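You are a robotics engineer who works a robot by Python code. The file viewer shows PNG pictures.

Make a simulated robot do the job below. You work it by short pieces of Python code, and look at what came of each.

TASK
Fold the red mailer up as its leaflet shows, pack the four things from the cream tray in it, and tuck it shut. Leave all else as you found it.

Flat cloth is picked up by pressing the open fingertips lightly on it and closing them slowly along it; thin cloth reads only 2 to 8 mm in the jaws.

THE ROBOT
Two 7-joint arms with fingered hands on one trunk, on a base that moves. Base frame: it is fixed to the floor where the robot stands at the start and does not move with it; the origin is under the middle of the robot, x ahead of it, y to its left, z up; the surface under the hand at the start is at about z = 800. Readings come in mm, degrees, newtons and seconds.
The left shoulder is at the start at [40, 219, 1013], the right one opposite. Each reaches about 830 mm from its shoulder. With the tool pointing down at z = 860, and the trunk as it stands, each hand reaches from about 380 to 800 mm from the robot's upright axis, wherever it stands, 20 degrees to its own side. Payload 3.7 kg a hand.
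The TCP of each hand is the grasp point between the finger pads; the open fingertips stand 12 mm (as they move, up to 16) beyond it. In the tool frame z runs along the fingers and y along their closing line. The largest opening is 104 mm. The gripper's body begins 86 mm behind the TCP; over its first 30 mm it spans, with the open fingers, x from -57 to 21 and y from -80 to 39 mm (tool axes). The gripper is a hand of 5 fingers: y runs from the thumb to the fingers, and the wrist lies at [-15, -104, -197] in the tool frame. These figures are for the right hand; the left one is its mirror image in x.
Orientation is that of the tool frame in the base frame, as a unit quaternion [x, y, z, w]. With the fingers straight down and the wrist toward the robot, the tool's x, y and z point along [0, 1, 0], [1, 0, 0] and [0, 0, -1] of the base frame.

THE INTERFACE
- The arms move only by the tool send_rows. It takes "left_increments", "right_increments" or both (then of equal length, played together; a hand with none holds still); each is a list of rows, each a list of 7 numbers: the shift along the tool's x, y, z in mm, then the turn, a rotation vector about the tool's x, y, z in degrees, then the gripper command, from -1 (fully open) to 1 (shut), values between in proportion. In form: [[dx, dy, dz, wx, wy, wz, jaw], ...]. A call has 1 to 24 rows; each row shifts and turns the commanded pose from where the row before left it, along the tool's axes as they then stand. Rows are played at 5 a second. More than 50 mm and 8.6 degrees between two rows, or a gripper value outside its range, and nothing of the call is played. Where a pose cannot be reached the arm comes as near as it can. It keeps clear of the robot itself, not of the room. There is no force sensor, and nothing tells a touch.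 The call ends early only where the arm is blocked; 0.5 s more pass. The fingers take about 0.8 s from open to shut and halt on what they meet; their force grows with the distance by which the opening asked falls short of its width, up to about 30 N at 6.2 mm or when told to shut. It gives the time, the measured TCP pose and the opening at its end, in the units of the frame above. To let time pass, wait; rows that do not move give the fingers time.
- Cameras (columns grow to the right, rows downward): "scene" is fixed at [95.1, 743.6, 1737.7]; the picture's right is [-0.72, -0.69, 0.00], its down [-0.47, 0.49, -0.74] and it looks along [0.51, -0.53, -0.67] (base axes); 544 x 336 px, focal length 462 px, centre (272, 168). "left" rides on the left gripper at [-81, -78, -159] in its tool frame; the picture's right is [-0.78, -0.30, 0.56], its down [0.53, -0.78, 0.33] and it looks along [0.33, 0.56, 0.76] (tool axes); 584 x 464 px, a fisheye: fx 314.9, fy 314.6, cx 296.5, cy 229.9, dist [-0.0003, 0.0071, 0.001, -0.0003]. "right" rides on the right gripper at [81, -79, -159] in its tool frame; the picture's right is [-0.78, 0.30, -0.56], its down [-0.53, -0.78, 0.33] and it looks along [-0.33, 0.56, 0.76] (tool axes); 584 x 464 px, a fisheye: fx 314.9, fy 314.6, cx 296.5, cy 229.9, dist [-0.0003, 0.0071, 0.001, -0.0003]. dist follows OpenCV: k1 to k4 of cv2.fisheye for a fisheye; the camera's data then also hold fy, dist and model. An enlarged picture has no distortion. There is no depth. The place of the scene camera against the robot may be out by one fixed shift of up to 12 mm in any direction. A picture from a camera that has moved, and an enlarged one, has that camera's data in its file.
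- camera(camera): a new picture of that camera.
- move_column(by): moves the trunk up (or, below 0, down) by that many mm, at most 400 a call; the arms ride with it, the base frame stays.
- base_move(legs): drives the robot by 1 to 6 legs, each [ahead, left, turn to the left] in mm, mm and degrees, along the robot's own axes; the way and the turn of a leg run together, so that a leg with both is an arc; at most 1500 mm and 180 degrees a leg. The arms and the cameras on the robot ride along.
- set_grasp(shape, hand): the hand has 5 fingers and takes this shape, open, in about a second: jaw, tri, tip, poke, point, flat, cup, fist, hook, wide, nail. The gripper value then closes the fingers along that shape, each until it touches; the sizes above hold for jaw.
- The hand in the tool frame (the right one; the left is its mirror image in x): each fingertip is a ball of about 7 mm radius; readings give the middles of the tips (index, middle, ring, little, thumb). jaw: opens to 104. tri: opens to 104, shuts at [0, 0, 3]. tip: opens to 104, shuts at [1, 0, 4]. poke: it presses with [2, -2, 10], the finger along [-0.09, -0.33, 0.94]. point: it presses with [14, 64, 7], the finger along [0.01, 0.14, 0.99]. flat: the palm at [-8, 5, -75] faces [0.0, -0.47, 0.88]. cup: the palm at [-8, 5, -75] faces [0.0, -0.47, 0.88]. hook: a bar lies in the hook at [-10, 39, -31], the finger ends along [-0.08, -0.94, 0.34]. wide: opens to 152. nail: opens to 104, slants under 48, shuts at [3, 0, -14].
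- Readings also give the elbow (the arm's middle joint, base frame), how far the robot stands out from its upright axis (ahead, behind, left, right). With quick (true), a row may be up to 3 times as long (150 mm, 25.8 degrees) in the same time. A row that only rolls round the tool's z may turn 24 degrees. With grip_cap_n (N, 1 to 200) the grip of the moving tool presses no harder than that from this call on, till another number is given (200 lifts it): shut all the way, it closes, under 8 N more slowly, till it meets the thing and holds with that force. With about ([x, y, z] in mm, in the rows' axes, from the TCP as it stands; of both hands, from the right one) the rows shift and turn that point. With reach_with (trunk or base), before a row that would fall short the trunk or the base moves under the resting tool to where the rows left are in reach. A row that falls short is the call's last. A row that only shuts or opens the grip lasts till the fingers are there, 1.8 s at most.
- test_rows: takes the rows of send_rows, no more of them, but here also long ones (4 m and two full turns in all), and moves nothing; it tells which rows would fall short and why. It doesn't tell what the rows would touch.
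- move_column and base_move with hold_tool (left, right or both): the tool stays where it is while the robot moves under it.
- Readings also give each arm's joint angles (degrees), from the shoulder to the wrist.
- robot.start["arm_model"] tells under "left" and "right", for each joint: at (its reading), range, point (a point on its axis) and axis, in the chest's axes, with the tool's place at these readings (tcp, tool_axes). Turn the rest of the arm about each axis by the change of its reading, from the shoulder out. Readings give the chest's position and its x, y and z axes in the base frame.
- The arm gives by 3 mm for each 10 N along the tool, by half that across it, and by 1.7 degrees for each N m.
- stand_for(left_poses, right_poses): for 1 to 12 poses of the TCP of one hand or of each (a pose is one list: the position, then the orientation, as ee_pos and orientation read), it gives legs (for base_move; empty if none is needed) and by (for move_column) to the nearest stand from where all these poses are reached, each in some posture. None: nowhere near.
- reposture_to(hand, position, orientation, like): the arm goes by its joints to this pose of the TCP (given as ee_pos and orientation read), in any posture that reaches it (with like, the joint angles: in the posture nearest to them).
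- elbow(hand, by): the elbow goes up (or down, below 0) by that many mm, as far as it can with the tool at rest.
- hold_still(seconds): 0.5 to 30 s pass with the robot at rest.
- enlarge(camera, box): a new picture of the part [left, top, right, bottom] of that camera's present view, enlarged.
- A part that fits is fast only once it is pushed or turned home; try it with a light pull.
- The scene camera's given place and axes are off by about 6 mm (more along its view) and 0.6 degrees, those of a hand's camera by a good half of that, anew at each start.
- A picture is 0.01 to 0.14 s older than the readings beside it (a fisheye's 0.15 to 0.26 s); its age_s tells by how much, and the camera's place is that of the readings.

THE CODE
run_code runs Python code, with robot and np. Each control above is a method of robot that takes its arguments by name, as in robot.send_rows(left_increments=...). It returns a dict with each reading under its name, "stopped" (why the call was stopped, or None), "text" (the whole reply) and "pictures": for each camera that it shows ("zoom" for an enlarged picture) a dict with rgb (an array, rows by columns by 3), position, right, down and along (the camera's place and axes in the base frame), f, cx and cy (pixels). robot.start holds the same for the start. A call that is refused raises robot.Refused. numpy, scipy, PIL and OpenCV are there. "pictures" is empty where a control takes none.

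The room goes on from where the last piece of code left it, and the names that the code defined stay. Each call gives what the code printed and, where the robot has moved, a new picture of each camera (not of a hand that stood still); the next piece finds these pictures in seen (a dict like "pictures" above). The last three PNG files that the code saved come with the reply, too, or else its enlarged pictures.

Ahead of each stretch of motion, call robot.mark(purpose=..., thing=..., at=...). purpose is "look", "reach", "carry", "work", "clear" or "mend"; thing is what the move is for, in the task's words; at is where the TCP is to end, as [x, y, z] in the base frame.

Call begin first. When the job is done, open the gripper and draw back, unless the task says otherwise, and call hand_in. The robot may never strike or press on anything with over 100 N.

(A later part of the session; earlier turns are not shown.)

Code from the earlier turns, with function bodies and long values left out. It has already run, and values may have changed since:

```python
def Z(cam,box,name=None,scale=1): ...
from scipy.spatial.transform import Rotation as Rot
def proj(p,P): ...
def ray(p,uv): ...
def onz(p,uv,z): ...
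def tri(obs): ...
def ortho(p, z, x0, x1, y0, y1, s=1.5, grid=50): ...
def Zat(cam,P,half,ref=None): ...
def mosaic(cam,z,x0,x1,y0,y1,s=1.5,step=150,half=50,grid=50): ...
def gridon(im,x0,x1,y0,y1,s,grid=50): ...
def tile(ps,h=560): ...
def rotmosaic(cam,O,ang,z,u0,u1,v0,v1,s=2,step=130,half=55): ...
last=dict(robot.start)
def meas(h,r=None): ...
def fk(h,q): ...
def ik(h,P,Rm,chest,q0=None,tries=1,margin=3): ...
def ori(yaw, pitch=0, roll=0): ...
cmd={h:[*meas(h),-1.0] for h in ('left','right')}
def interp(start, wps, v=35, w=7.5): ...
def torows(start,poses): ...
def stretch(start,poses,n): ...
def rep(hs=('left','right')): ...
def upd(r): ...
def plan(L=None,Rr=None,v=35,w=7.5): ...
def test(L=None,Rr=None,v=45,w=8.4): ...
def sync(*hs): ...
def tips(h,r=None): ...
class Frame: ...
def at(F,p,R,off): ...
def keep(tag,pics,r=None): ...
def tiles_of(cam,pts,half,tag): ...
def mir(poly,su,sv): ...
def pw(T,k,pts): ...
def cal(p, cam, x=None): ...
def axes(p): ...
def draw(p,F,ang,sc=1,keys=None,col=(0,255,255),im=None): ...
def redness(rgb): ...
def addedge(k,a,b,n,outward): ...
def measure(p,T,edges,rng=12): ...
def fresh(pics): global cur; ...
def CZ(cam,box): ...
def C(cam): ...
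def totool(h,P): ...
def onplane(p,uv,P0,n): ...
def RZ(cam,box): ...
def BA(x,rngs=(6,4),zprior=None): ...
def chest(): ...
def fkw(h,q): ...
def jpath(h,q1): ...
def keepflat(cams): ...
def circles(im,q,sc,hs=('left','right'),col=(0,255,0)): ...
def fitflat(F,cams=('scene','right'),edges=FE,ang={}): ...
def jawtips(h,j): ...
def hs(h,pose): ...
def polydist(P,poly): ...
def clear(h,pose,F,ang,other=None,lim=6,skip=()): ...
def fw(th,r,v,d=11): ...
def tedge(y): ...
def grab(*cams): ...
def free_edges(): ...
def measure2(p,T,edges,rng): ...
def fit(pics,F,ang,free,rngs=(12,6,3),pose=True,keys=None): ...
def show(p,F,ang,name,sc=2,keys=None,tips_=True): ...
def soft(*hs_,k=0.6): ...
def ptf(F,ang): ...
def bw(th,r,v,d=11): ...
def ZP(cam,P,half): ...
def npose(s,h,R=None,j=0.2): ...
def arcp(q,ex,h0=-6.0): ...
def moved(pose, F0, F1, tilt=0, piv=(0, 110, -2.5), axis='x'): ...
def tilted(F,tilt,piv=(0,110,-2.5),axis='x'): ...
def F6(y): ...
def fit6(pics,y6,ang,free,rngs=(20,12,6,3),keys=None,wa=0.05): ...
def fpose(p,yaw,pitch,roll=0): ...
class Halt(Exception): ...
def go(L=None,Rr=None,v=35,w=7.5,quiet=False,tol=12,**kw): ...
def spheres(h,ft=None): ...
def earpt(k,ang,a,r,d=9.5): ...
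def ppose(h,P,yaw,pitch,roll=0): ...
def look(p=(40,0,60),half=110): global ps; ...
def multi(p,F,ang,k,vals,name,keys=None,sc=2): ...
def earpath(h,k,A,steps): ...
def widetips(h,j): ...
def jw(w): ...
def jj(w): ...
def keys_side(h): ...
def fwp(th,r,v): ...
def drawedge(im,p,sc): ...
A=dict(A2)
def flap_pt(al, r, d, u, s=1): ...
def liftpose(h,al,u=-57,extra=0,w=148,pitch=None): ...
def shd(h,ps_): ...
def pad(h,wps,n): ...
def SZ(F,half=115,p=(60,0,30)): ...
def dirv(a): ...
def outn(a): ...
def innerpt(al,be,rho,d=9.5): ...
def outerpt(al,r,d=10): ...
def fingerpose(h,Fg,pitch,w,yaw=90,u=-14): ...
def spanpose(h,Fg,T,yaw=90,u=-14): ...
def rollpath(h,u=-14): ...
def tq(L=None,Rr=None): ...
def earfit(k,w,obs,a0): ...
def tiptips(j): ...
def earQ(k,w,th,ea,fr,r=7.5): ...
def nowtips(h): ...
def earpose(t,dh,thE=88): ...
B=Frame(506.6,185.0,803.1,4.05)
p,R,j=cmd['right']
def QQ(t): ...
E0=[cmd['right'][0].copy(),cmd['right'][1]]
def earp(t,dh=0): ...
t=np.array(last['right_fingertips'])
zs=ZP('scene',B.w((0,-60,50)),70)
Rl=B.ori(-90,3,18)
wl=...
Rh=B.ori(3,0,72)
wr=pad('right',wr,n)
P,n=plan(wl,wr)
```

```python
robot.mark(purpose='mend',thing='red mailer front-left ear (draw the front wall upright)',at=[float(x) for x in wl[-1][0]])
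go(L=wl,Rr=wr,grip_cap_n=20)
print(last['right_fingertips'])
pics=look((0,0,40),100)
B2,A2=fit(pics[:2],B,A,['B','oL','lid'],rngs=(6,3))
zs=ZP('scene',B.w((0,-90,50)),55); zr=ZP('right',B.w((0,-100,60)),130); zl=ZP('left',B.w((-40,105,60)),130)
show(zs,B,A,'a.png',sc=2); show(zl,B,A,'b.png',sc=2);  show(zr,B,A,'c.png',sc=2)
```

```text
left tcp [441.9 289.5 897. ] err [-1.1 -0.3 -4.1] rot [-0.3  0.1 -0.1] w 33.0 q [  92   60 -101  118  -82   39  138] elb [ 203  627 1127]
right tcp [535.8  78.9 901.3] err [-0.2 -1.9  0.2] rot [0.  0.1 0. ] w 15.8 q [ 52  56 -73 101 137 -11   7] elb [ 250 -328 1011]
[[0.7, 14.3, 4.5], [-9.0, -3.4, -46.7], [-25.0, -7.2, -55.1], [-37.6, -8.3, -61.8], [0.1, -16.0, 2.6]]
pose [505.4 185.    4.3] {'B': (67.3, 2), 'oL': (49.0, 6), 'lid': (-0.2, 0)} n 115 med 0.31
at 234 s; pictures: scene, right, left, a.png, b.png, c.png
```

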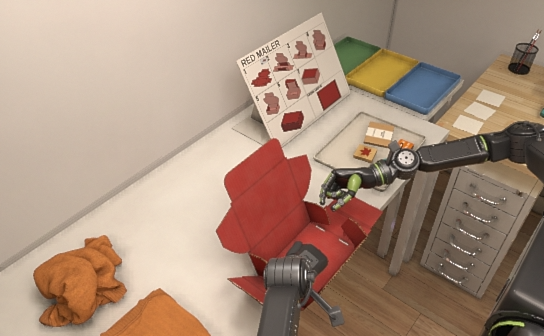

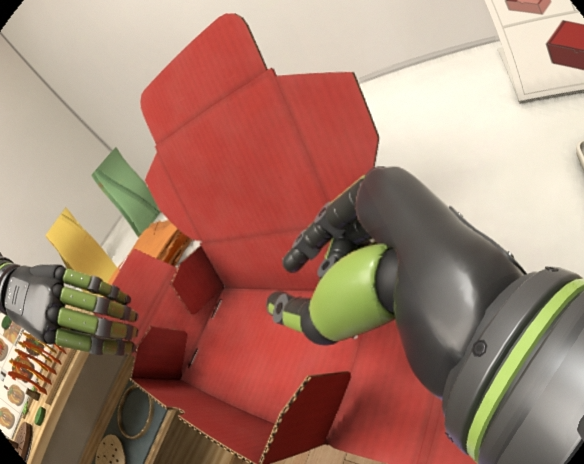

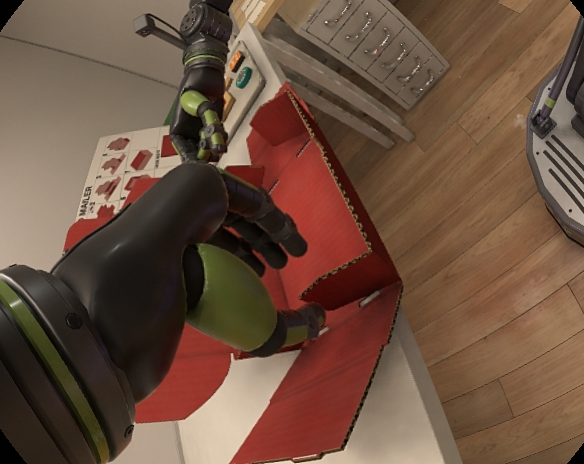

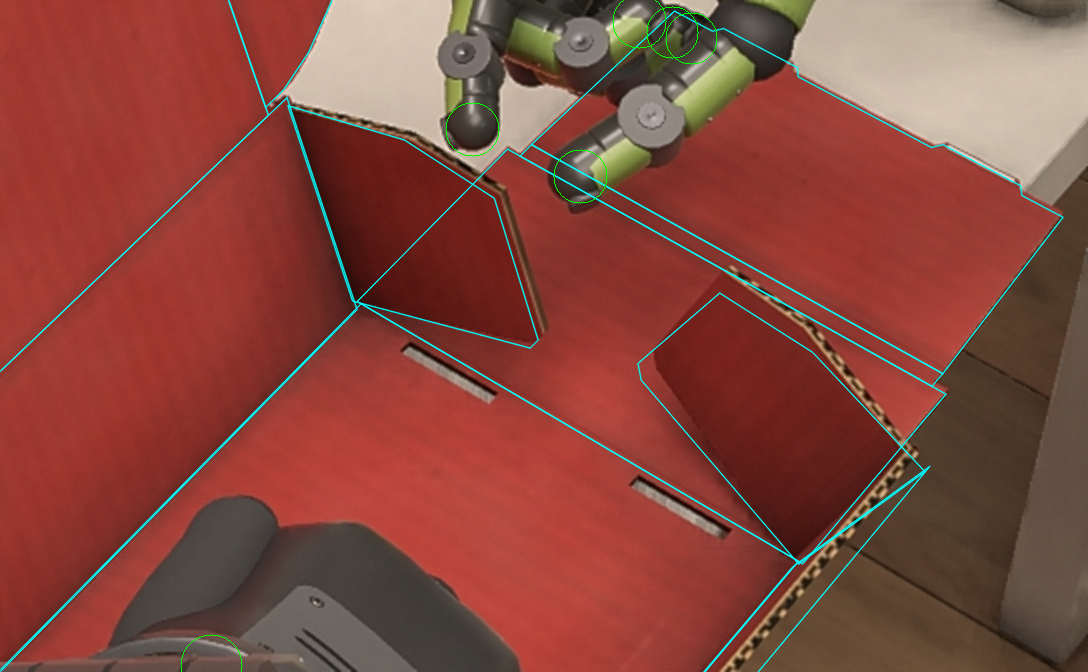

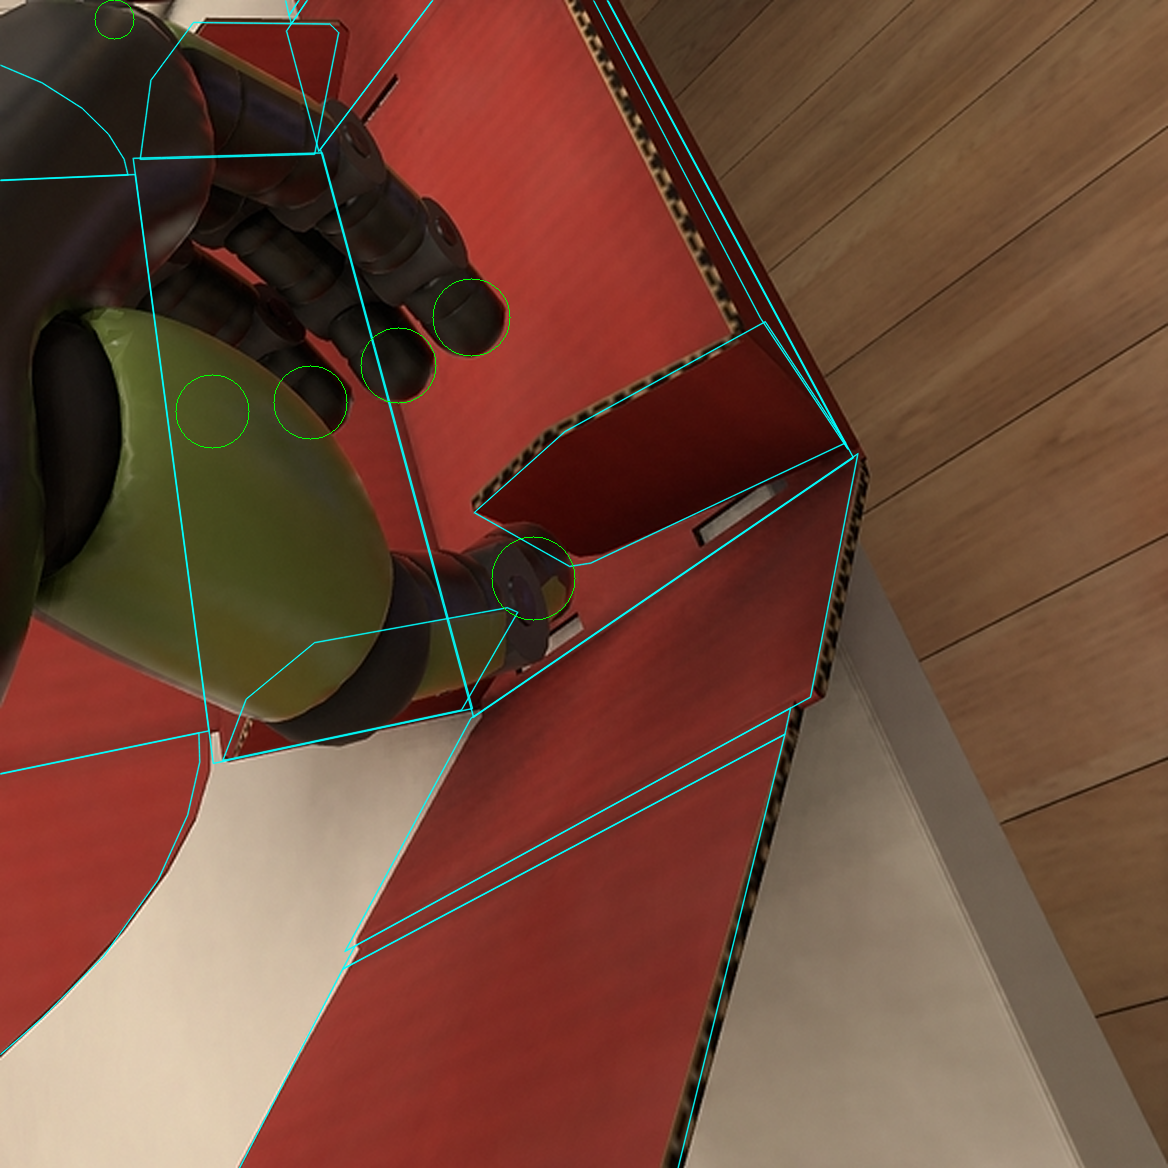

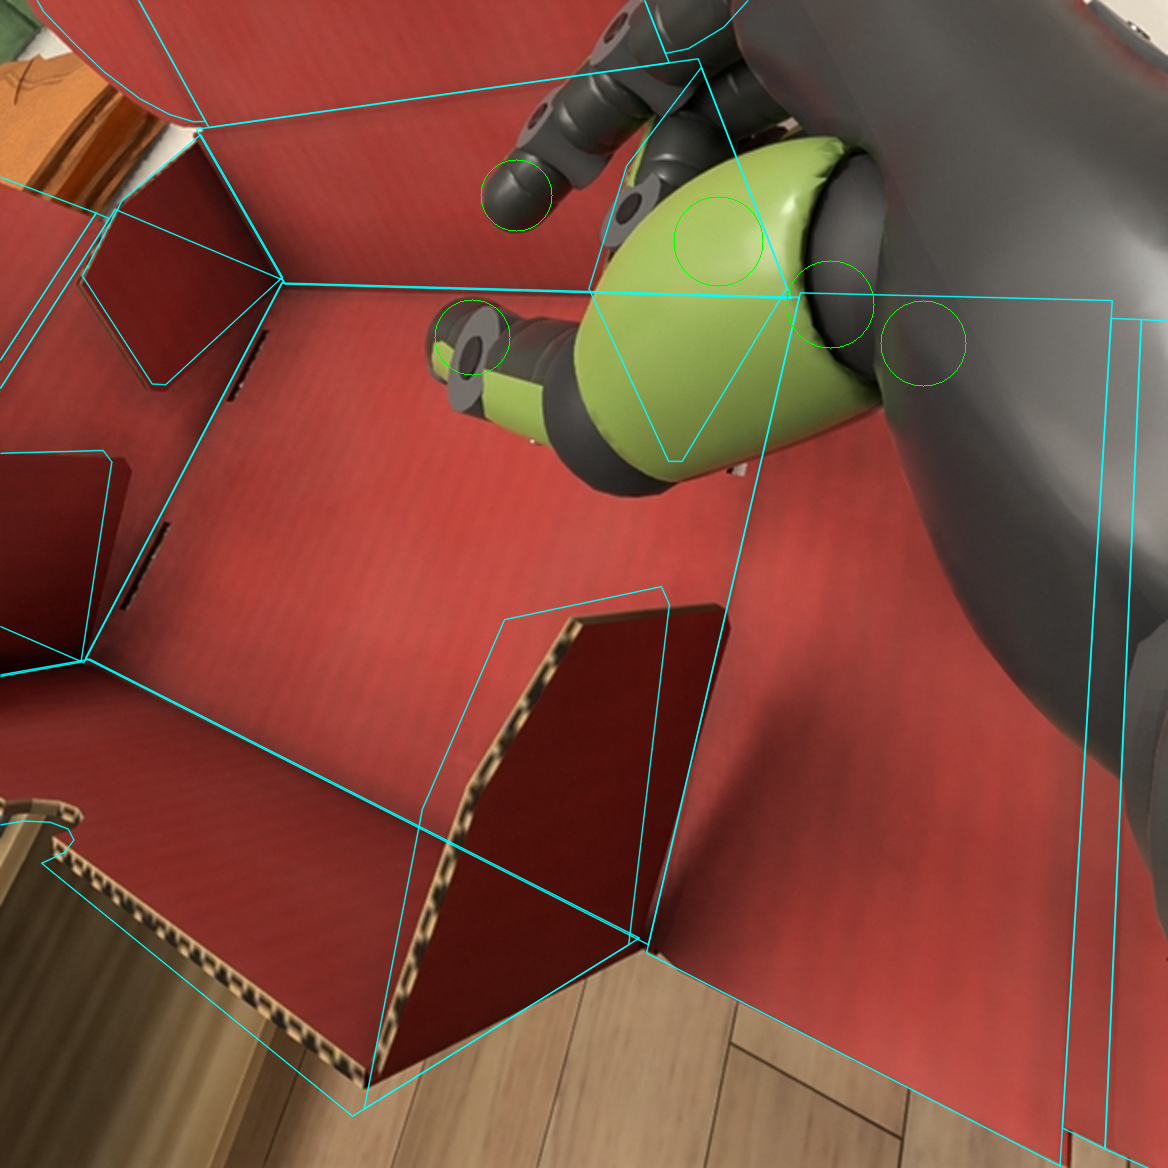

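```python
B=Frame(506.0,185.0,803.1,4.2)
xF=earfit('eFR','F',[(zs,(-123,-174.3),(731,268)),(zs,(-136,-148.5),(808,326)),(zs,(-138.7,-109),(912,455)),(zr,(-138.7,-109),(378,1075)),(zr,(-136,-148.5),(469,788)),(zr,(-123,-174.3),(575,624))],[69,78])
xB=earfit('eBR','B',[(zs,(123,-174.3),(505,189)),(zs,(136,-148.5),(413,133)),(zs,(138.7,-109),(289,100))],[67,90])
xL=earfit('eFL','F',[(zl,(-123,174.3),(475,505)),(zl,(-136,148.5),(553,430)),(zl,(-138.7,109),(742,328))],[69,90])
A.update({'F':(xF[0]+xL[0])/2,'eFR':xF[1],'B':67.5,'eBR':xB[1],'eFL':xL[1],'oL':48.5})
def lear(th,j):
    T=ptf(B,{**A,'F':th}); P=pw(T,'eFL',[[-69.7-43,109+41,-1.2]])[0]
    return (P,B.ori(-90,2,18-(th-A['F'])*0.85),j)
soft('left',k=0.8)
g=lear(A['F'],jw(26)); print(B.b(g[0]),clear('left',g,B,A,cmd['right']))
turn=[lear(th,1)+(1,) for th in np.linspace(A['F'],89.5,5)[1:]]; print(B.b(turn[-1][0]),clear('left',turn[-1],B,{**A,'F':89.5,'B':89},cmd['right']))
r=tq(L=[g]+turn); print(r)
if 'every' in r[0]:
    robot.mark(purpose='work',thing='red mailer front-left ear (draw the front wall upright)',at=[float(x) for x in turn[-1][0]])
    go(L=[g+(2,),(g[0],g[1],1,1)]+turn,grip_cap_n=20)
    pics=look((0,0,40),100)
    zs=ZP('scene',B.w((0,-70,50)),60); zr=ZP('right',B.w((0,-60,60)),170)
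    show(zs,B,{**A,'F':89.5},'a.png',sc=2); show(zr,B,{**A,'F':89.5},'c.png',sc=2)
```

```text
eFR [69.5 75.2] [-1.1  1.   1.7  1.6  0.3 -0.7 -2.1 -0.9  1.3  2.7  0.3 -2.6]
eBR [67.5 87.9] [-0.1 -0.4 -0.5  0.1  0.7  1.9]
eFL [68.3 94.1] [-3.5 -0.1 -0.7  1.7  3.6  3.2]
[-46.4 105.7  53.9] 
[-28.8 105.7  42.5] eFL/middle10:-2 eBL/little30:2
('every row is in reach', 5)
left tcp [471.1 287.5 847. ] err [ 1.5 -0.8  1.4] rot [0.  0.1 0. ] w 0.1 q [ 85  47 -98  96 -63  52 125] elb [ 258  586 1101]
at 238 s; pictures: scene, left, a.png, c.png
```

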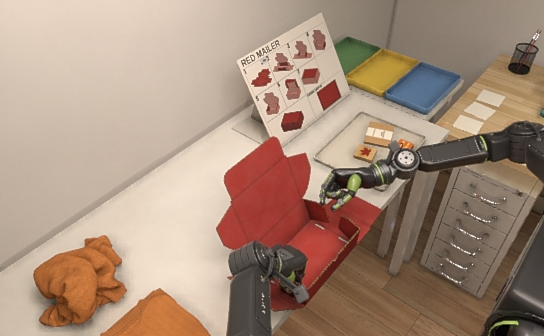

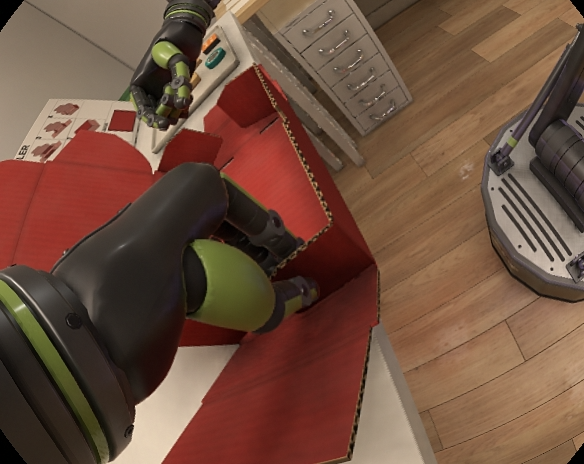

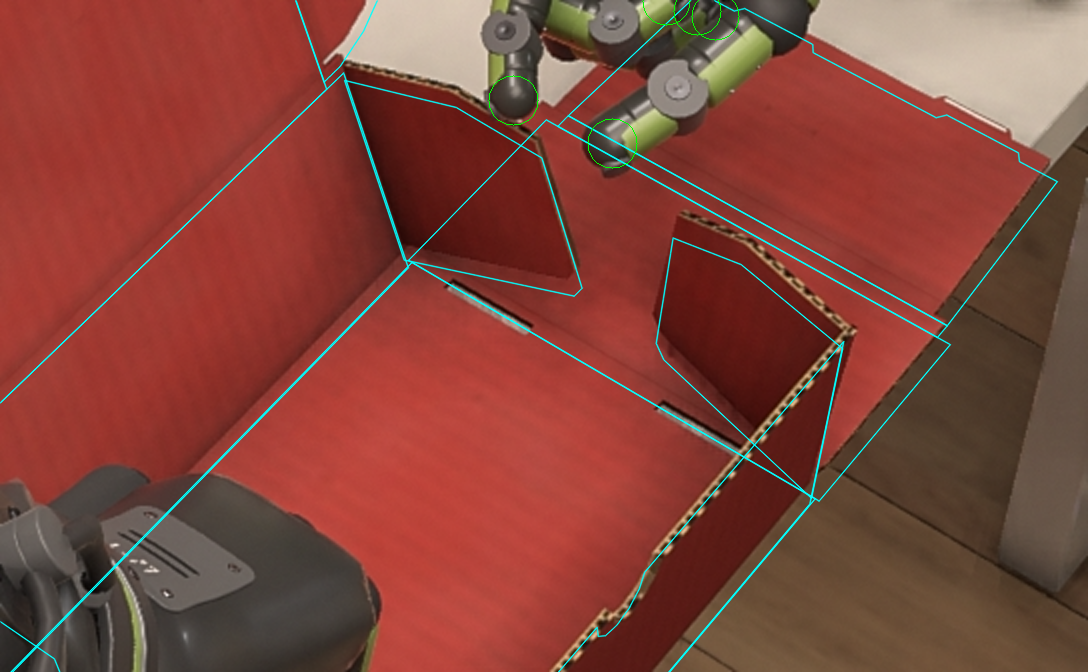

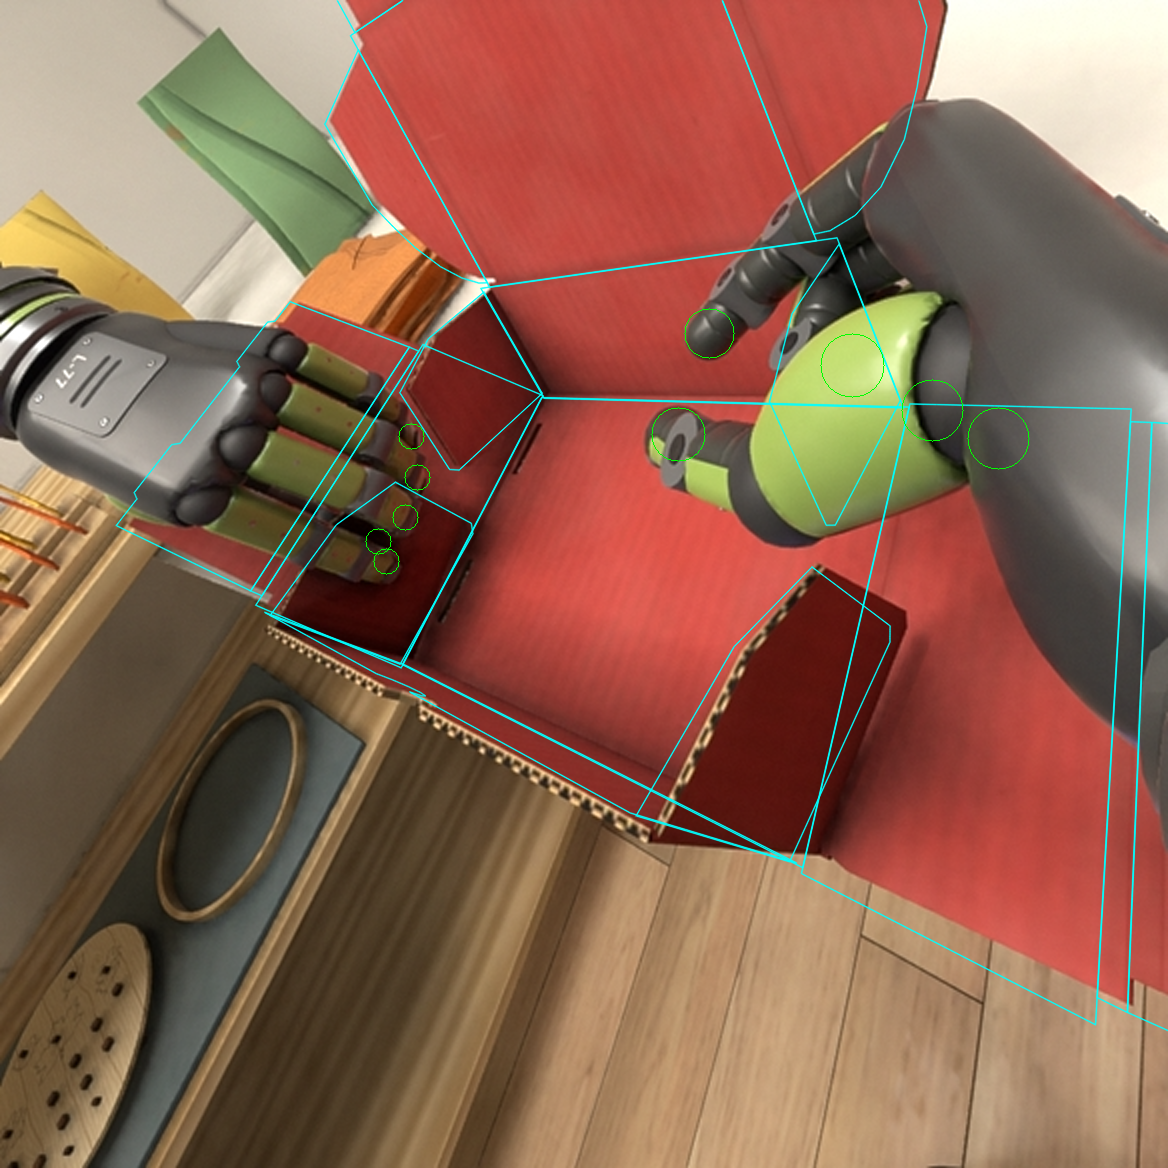

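```python
B2,A2=fit([pics[0],pics[1],zs,zr],Frame(508,181,803.1,5),{**A,'F':85},['B','oL','lid'],rngs=(14,8,5,3),keys=['floor','B','lid','tuck','dL','dR','oR','iR','sR','oL','iL'])
B=B2; A.update({'B':A2['B'],'lid':A2['lid']})
xF=earfit('eFR','F',[(zs,(-123,-174.3),(682,213)),(zs,(-136,-148.5),(748,242)),(zs,(-138.7,-109),(850,331)),(zr,(-138.7,-109),(660,832)),(zr,(-136,-148.5),(745,662)),(zr,(-123,-174.3),(820,568))],[85,76])
xB=earfit('eBR','B',[(zs,(123,-174.3),(538,138)),(zs,(136,-148.5),(457,88)),(zs,(138.7,-109),(347,66))],[67,90])
A.update({'F':xF[0],'eFR':xF[1],'eBR':xB[1]})
show(zs,B,A,'a.png',sc=2); show(zr,B,A,'c.png',sc=2)
print(earQ('eFR','F',A['F'],A['eFR'],0.5),earQ('eBR','B',A['B'],A['eBR'],0.6),earQ('eBR','B',88,A['eBR'],0.5))
```

```text
pose [510.  180.3   4.7] {'B': (67.5, 1), 'oL': (48.8, 0), 'lid': (-0.7, 0)} n 126 med 0.22
eFR [85.3 75.6] [ 1.   0.6  3.7  1.8  3.8  1.9 -1.6 -0.1  1.2 -5.4  1.3 -3.1]
eBR [67.9 88. ] [ 1.5  0.6 -0.7  0.6 -1.7 -1.8]
[ -21.3 -122.3   69.6] [  40.4 -110.7   81.4] [  16.1 -110.6   67.4]
at 238 s; pictures: a.png, c.png
```

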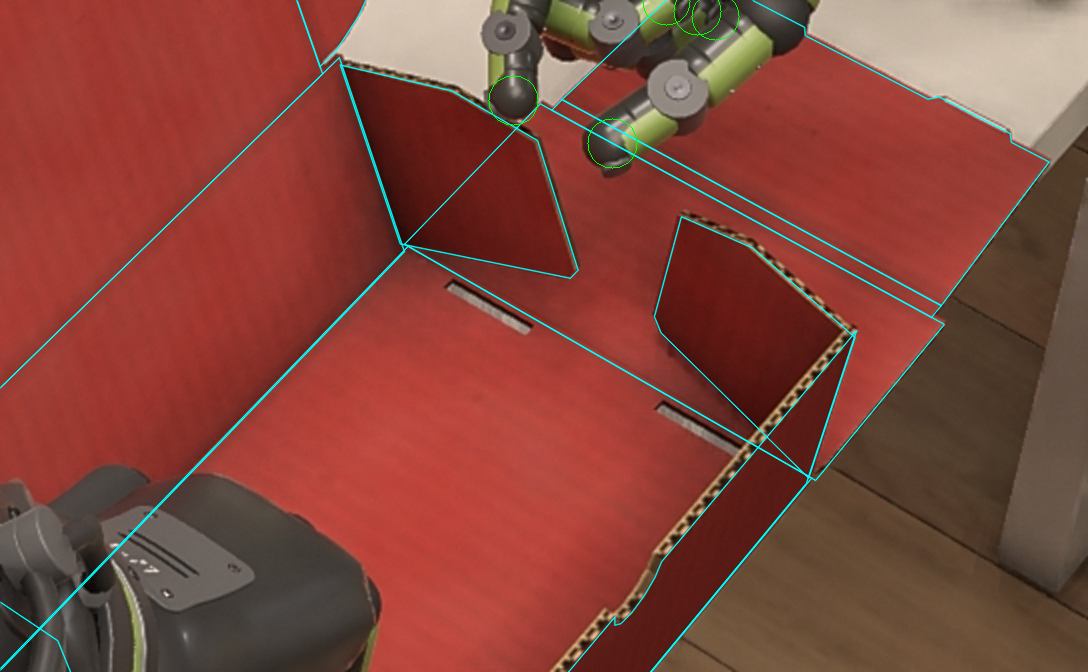

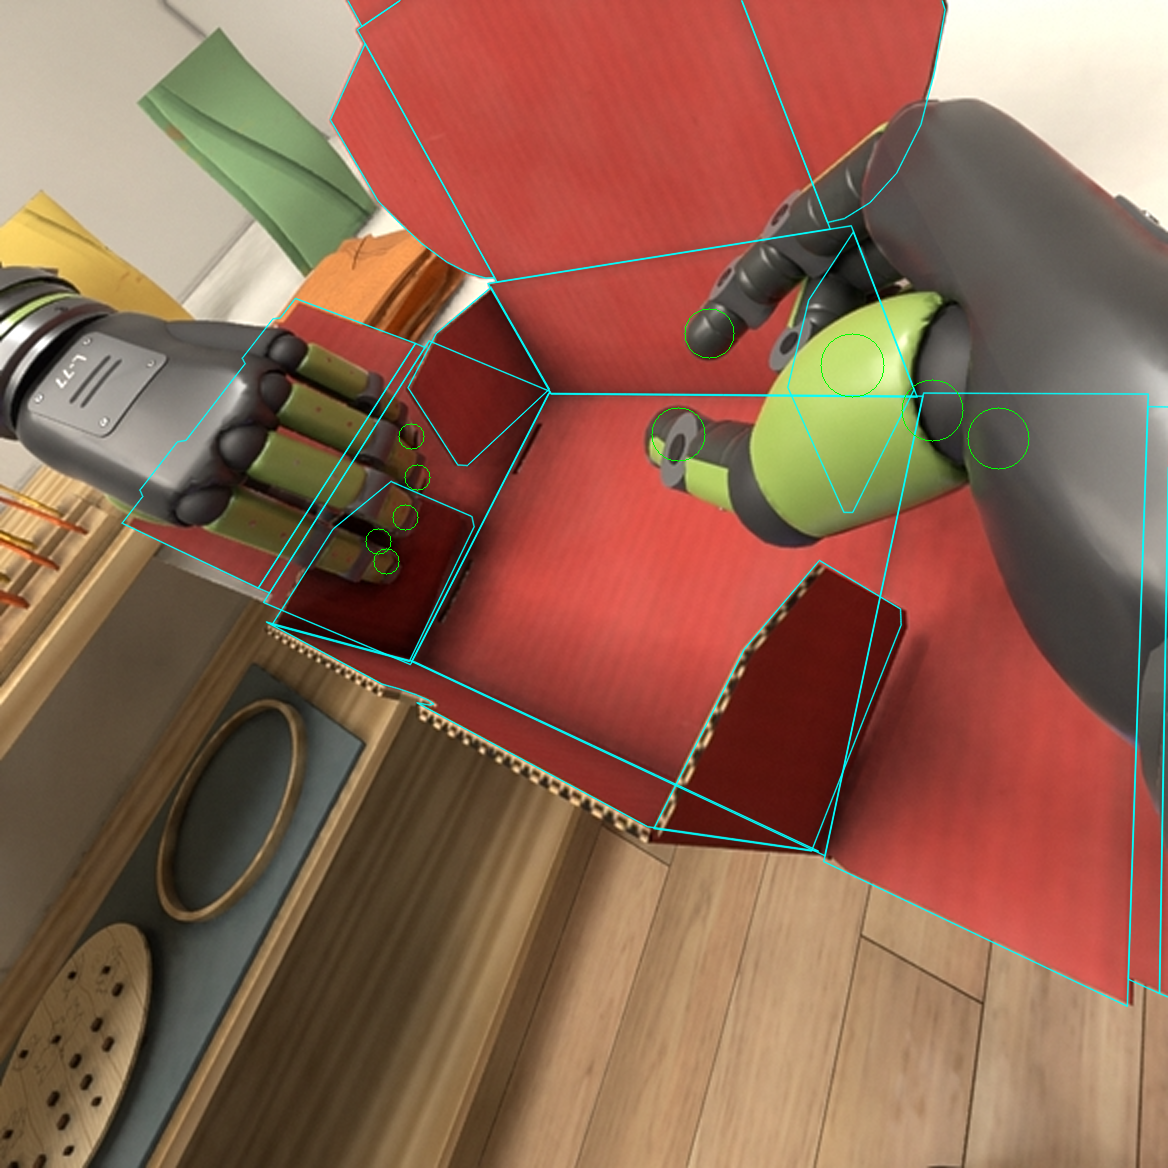

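```python
QIo=np.array([1.1,16.8,-0.9]); QTo=np.array([0.1,-19.3,-2.4])
soft('right',k=0.6)
def drive(t,dh):
    th=A['B']+(88.5-A['B'])*t; Q=earQ('eBR','B',th,A['eBR']-3.5*t,0.57-0.09*t,r=7)
    R=B.ori(5+7*t,0,72); return (at(B,Q+[0,0,dh],R,QIo),R,cmd['right'][2],1)
D=[drive(0,5),drive(0,-1.5)]+[drive(t,dh) for t,dh in ((.2,-2),(.4,-2),(.6,-2),(.8,-2.3),(1,-3.3))]
print(B.b(D[-1][0]+D[-1][1].apply(QTo)),earQ('eFR','F',88,A['eFR'],0.5,r=7))
print(clear('right',D[-1],B,{**A,'B':88.5,'F':88},cmd['left'],lim=10)); print(clear('left',cmd['left'],B,{**A,'B':88.5,'F':88},lim=10))
pl=cmd['left'][0]+B.R.apply([1.5,0,-2.3])
wl=[(cmd['left'][0],cmd['left'][1],1,2),(pl,cmd['left'][1],1,2),(pl,cmd['left'][1],1,3)]
robot.mark(purpose='work',thing='red mailer right ears (hold the long walls upright)',at=[float(x) for x in D[-1][0]])
go(L=wl,Rr=D)
print(last['right_fingertips']); print(np.round([B.b(x) for x in tips('right')[[0,4]]],1))
pics=look((0,0,40),100)
zs=ZP('scene',B.w((0,-70,50)),60); zr=ZP('right',B.w((0,-60,60)),170)
An={**A,'F':88,'B':88.5,'eBR':A['eBR']-3.5}
show(zs,B,An,'a.png',sc=2); show(zr,B,An,'c.png',sc=2)
```

```text
[ -18.4 -123.1   62.9] [ -18.2 -122.2   66.8]
eFR/thumb41:-4 eBR/index0:-3
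eFL/middle10:-7 eBL/little30:-3
left tcp [470.7 287.8 846.7] err [-0.4 -0.6  3.4] rot [ 0.  -0.3  0. ] w 0.1 q [ 85  47 -98  95 -64  51 125] elb [ 258  588 1100]
right tcp [520.5  63.5 870.3] err [ 1.  -0.4  5.1] rot [ 0.4 -0.3 -0.3] w 14.2 q [ 41  52 -60  92 141 -29  -7] elb [ 235 -316  977]
[[-0.2, 15.1, 4.4], [-9.0, -3.4, -46.7], [-25.0, -7.2, -55.1], [-37.6, -8.3, -61.8], [-0.3, -15.7, 3.6]]
[[  14.9 -110.2   65.8]
 [ -15.1 -117.2   65.7]]
at 240 s; pictures: scene, right, a.png, c.png
```

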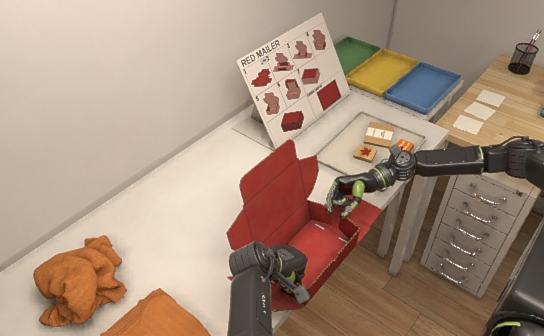

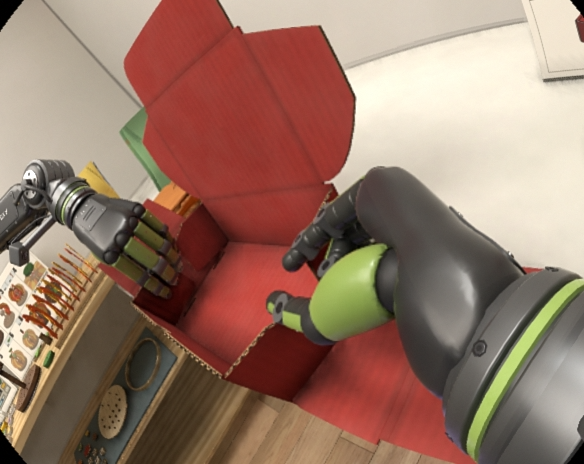

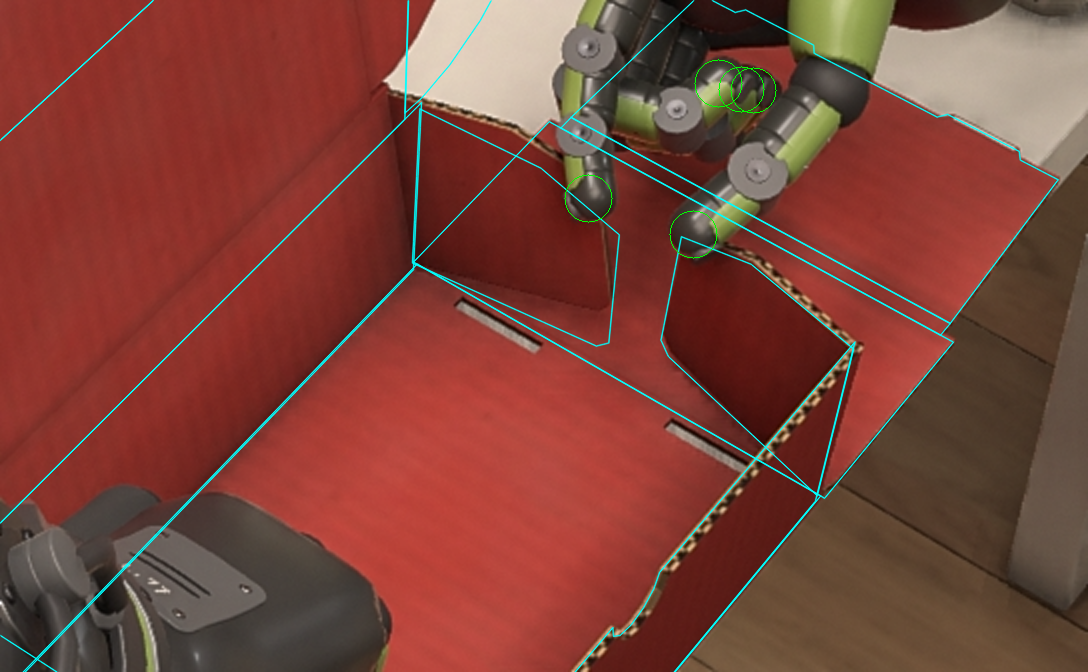

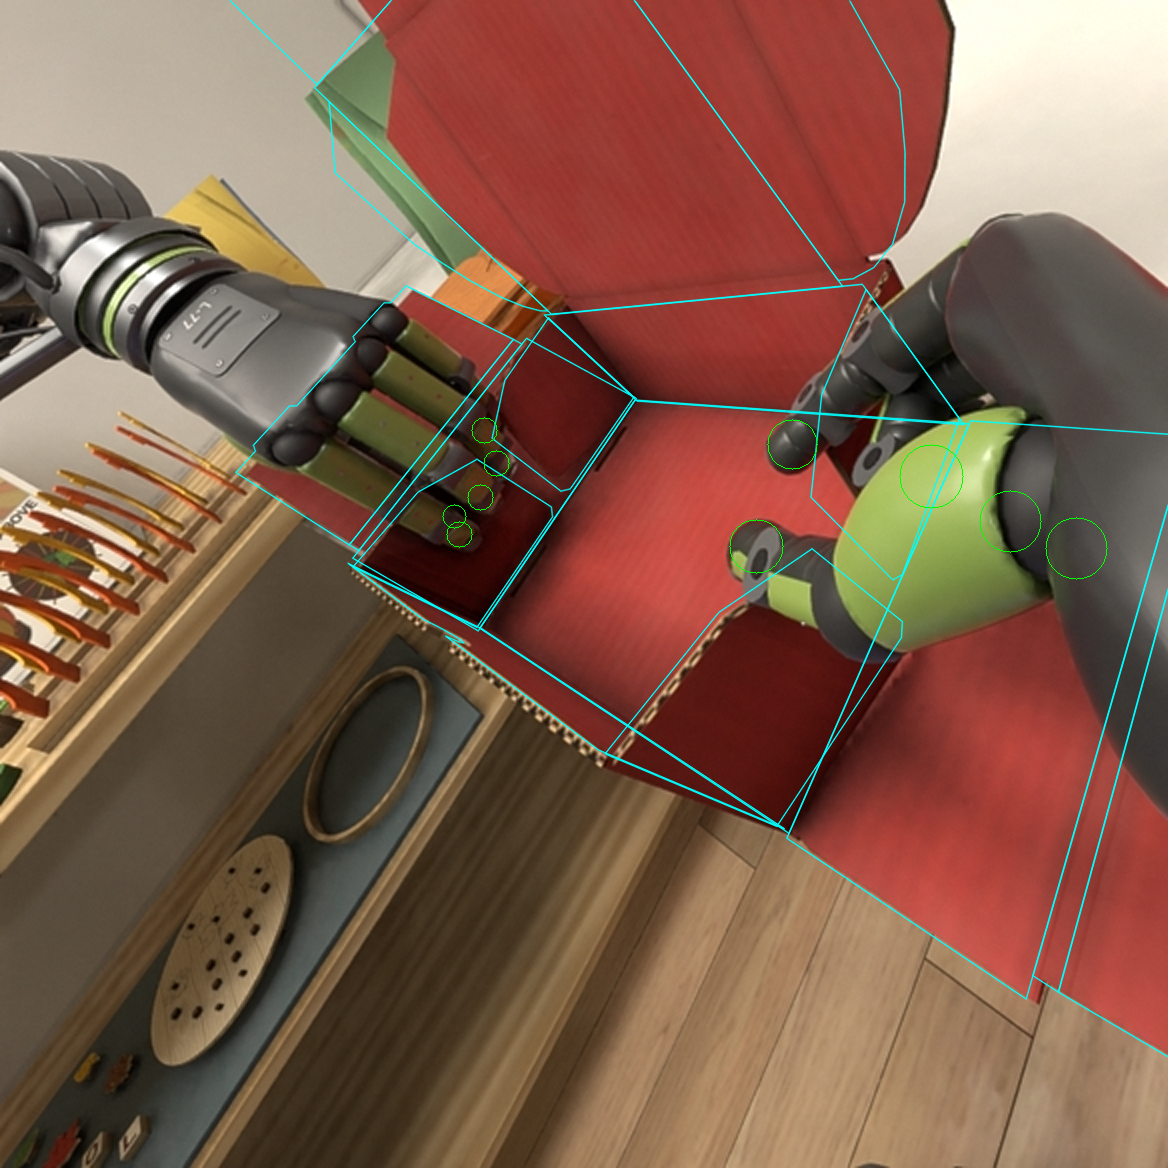

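```python
B2,A2=fit([pics[0],pics[1],zs,zr],B,{**A,'F':86,'B':80,'lid':0},['B','lid'],rngs=(14,8,5,3),keys=['floor','B','lid','tuck','dL','dR','oR','iR','sR'])
xB=earfit('eBR','B',[(zs,(123,-174.3),(600,185)),(zs,(136,-148.5),(516,127)),(zs,(138.7,-109),(390,90)),(zs,(76.5,-174.3),(611,300))],[80,80])
An={**A,'F':86,'B':A2['B'],'lid':A2['lid'],'eBR':xB[1]}
z2=ZP('right',B.w((5,105,50)),55); show(z2,B2,An,'a.png',sc=2,keys=['eBL','eFL','F','B'])
z3=ZP('scene',B.w((5,-112,60)),28); show(z3,B2,An,'b.png',sc=2,keys=['eBR','eFR'])
print(np.round([B.b(x) for x in tips('left')],1))
```

```text
pose [509.9 180.1   4.7] {'B': (77.8, 3), 'lid': (0.0, 0)} n 120 med 0.43
eBR [79.1 80.5] [ 0.5 -1.1 -0.9  0.6 -0.5  0.5  1.1  1.4]
[[-38.3 104.9  38.3]
 [-19.5 105.   40.9]
 [ -2.  109.5  42.8]
 [  7.4 110.   57.4]
 [-31.8 117.8  40.4]]
at 240 s; pictures: a.png, b.png
```

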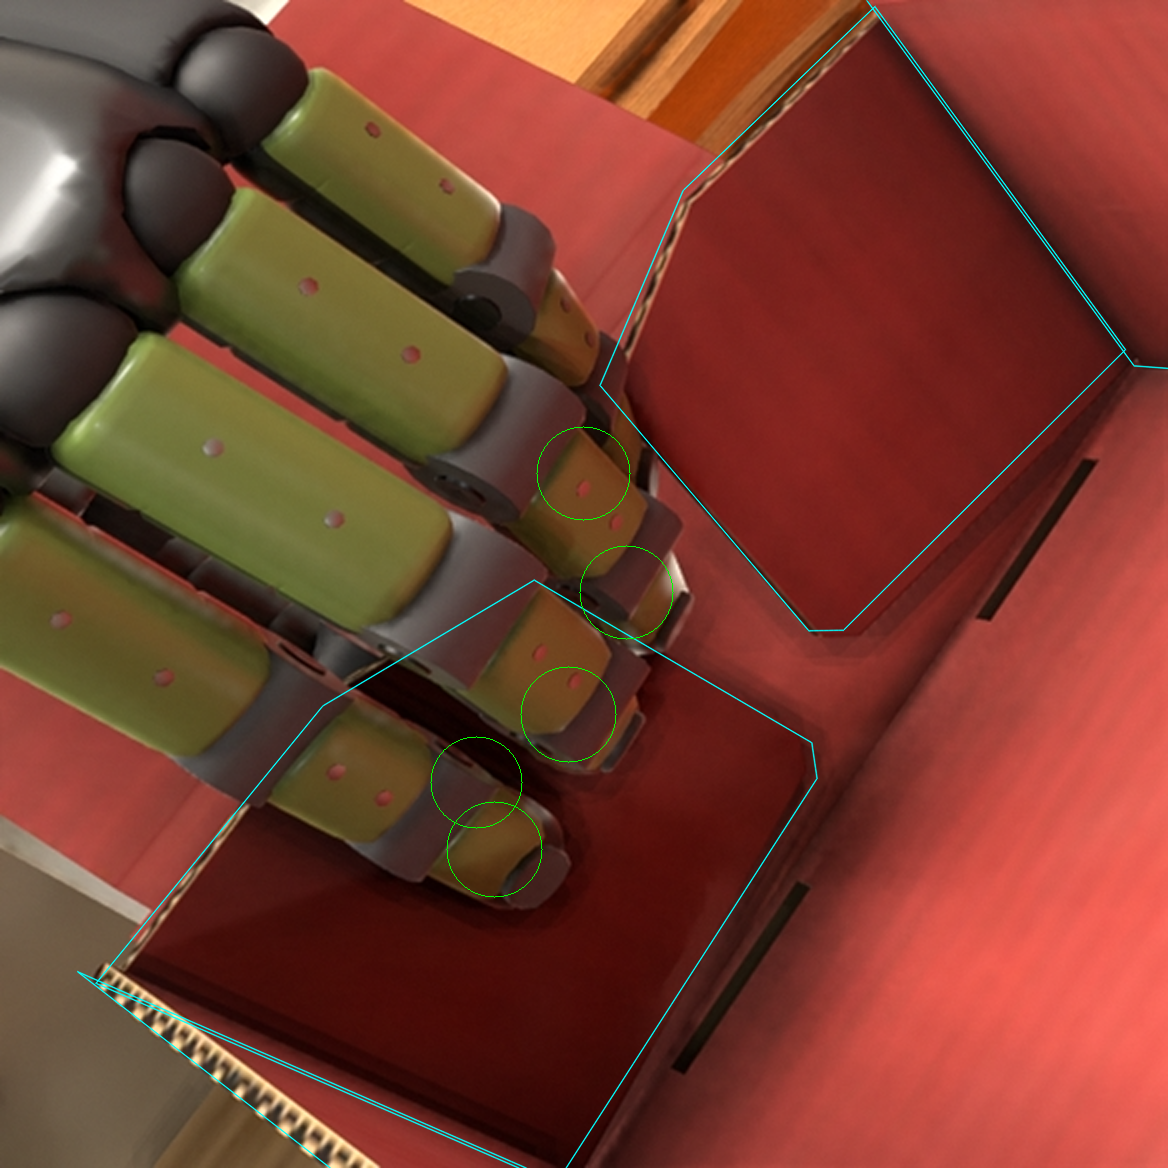

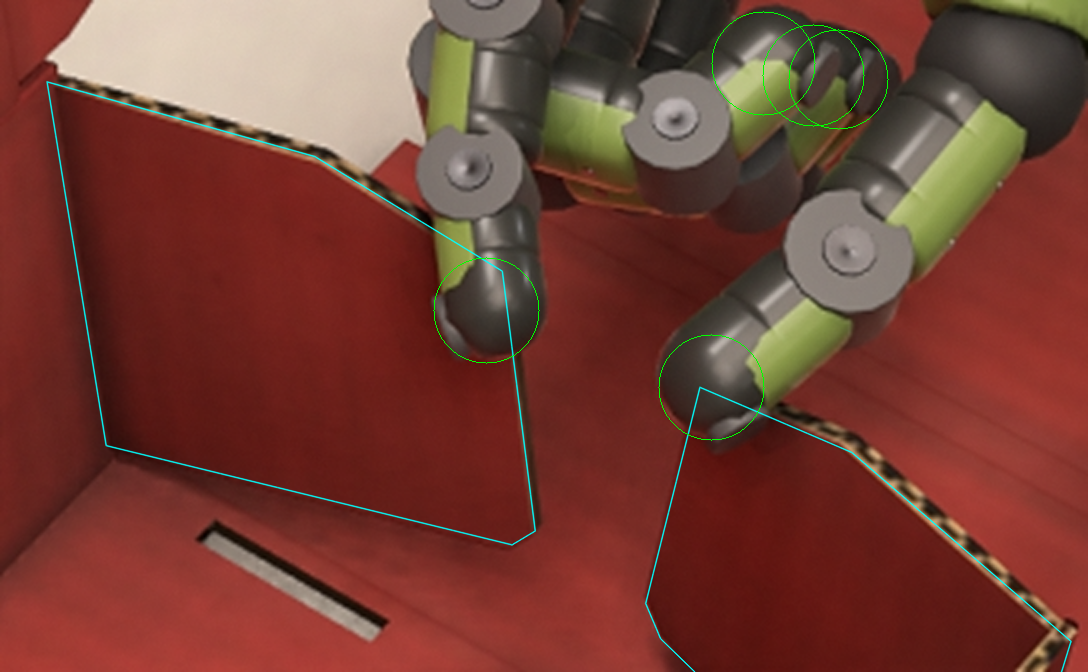

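```python
pm,Rm=meas('left')
Rl2=cmd['left'][1]*Rot.from_euler('y',27,degrees=True)
piv=np.array([0,0,3.5]); pl=cmd['left'][0]+[0,0,1.0]+cmd['left'][1].apply(piv)-Rl2.apply(piv)
wl=[(cmd['left'][0],cmd['left'][1],1,1),(pl,Rl2,1,4)]
print(clear('left',(pl,Rl2,1),B,{**A,'B':90,'F':86,'eFL':86},lim=12))
A['B']=69; A['eBR']=84
up=drive(0,8)
wr=[(cmd['right'][0]+[0,0,13],cmd['right'][1],cmd['right'][2],1),(up[0]+B.R.apply([-10,0,2]),cmd['right'][1],cmd['right'][2],2),(up[0],up[1],up[2],2)]
r=tq(L=wl,Rr=wr); print(r)
robot.mark(purpose='mend',thing='red mailer right ears (hold the long walls upright)',at=[float(x) for x in up[0]])
go(L=wl,Rr=wr)
pics=look((0,0,40),100)
zs=ZP('scene',B.w((0,-70,50)),60); zr=ZP('right',B.w((0,-60,60)),170)
B2,A2=fit([pics[0],pics[1],zs,zr],B,{**A,'F':86,'lid':0},['B','lid'],rngs=(14,8,5,3),keys=['floor','B','lid','tuck','dL','dR','oR','iR','sR'])
show(zs,B2,A2,'a.png',sc=2); show(zr,B2,A2,'c.png',sc=2)
```

```text
F/index7:8 eFL/thumb40:-2 eBL/ring20:5 oL/thumb40:10
('every row is in reach', 5)
left tcp [469.6 286.  847.4] err [ 0.1 -2.3  3.5] rot [ 0.2  0.  -0. ] w 0.1 q [  88   56 -106  117 -104   28  146] elb [ 217  621 1110]
right tcp [540.1  67.5 890.2] err [-1.8  0.4  0.4] rot [0.3 0.1 0.2] w 17.4 q [ 47  54 -66  96 139 -19   1] elb [ 246 -322  994]
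pose [511.6 178.8   4. ] {'B': (75.9, 7), 'lid': (-2.3, 0)} n 61 med 0.28
at 242 s; pictures: scene, right, left, a.png, c.png
```

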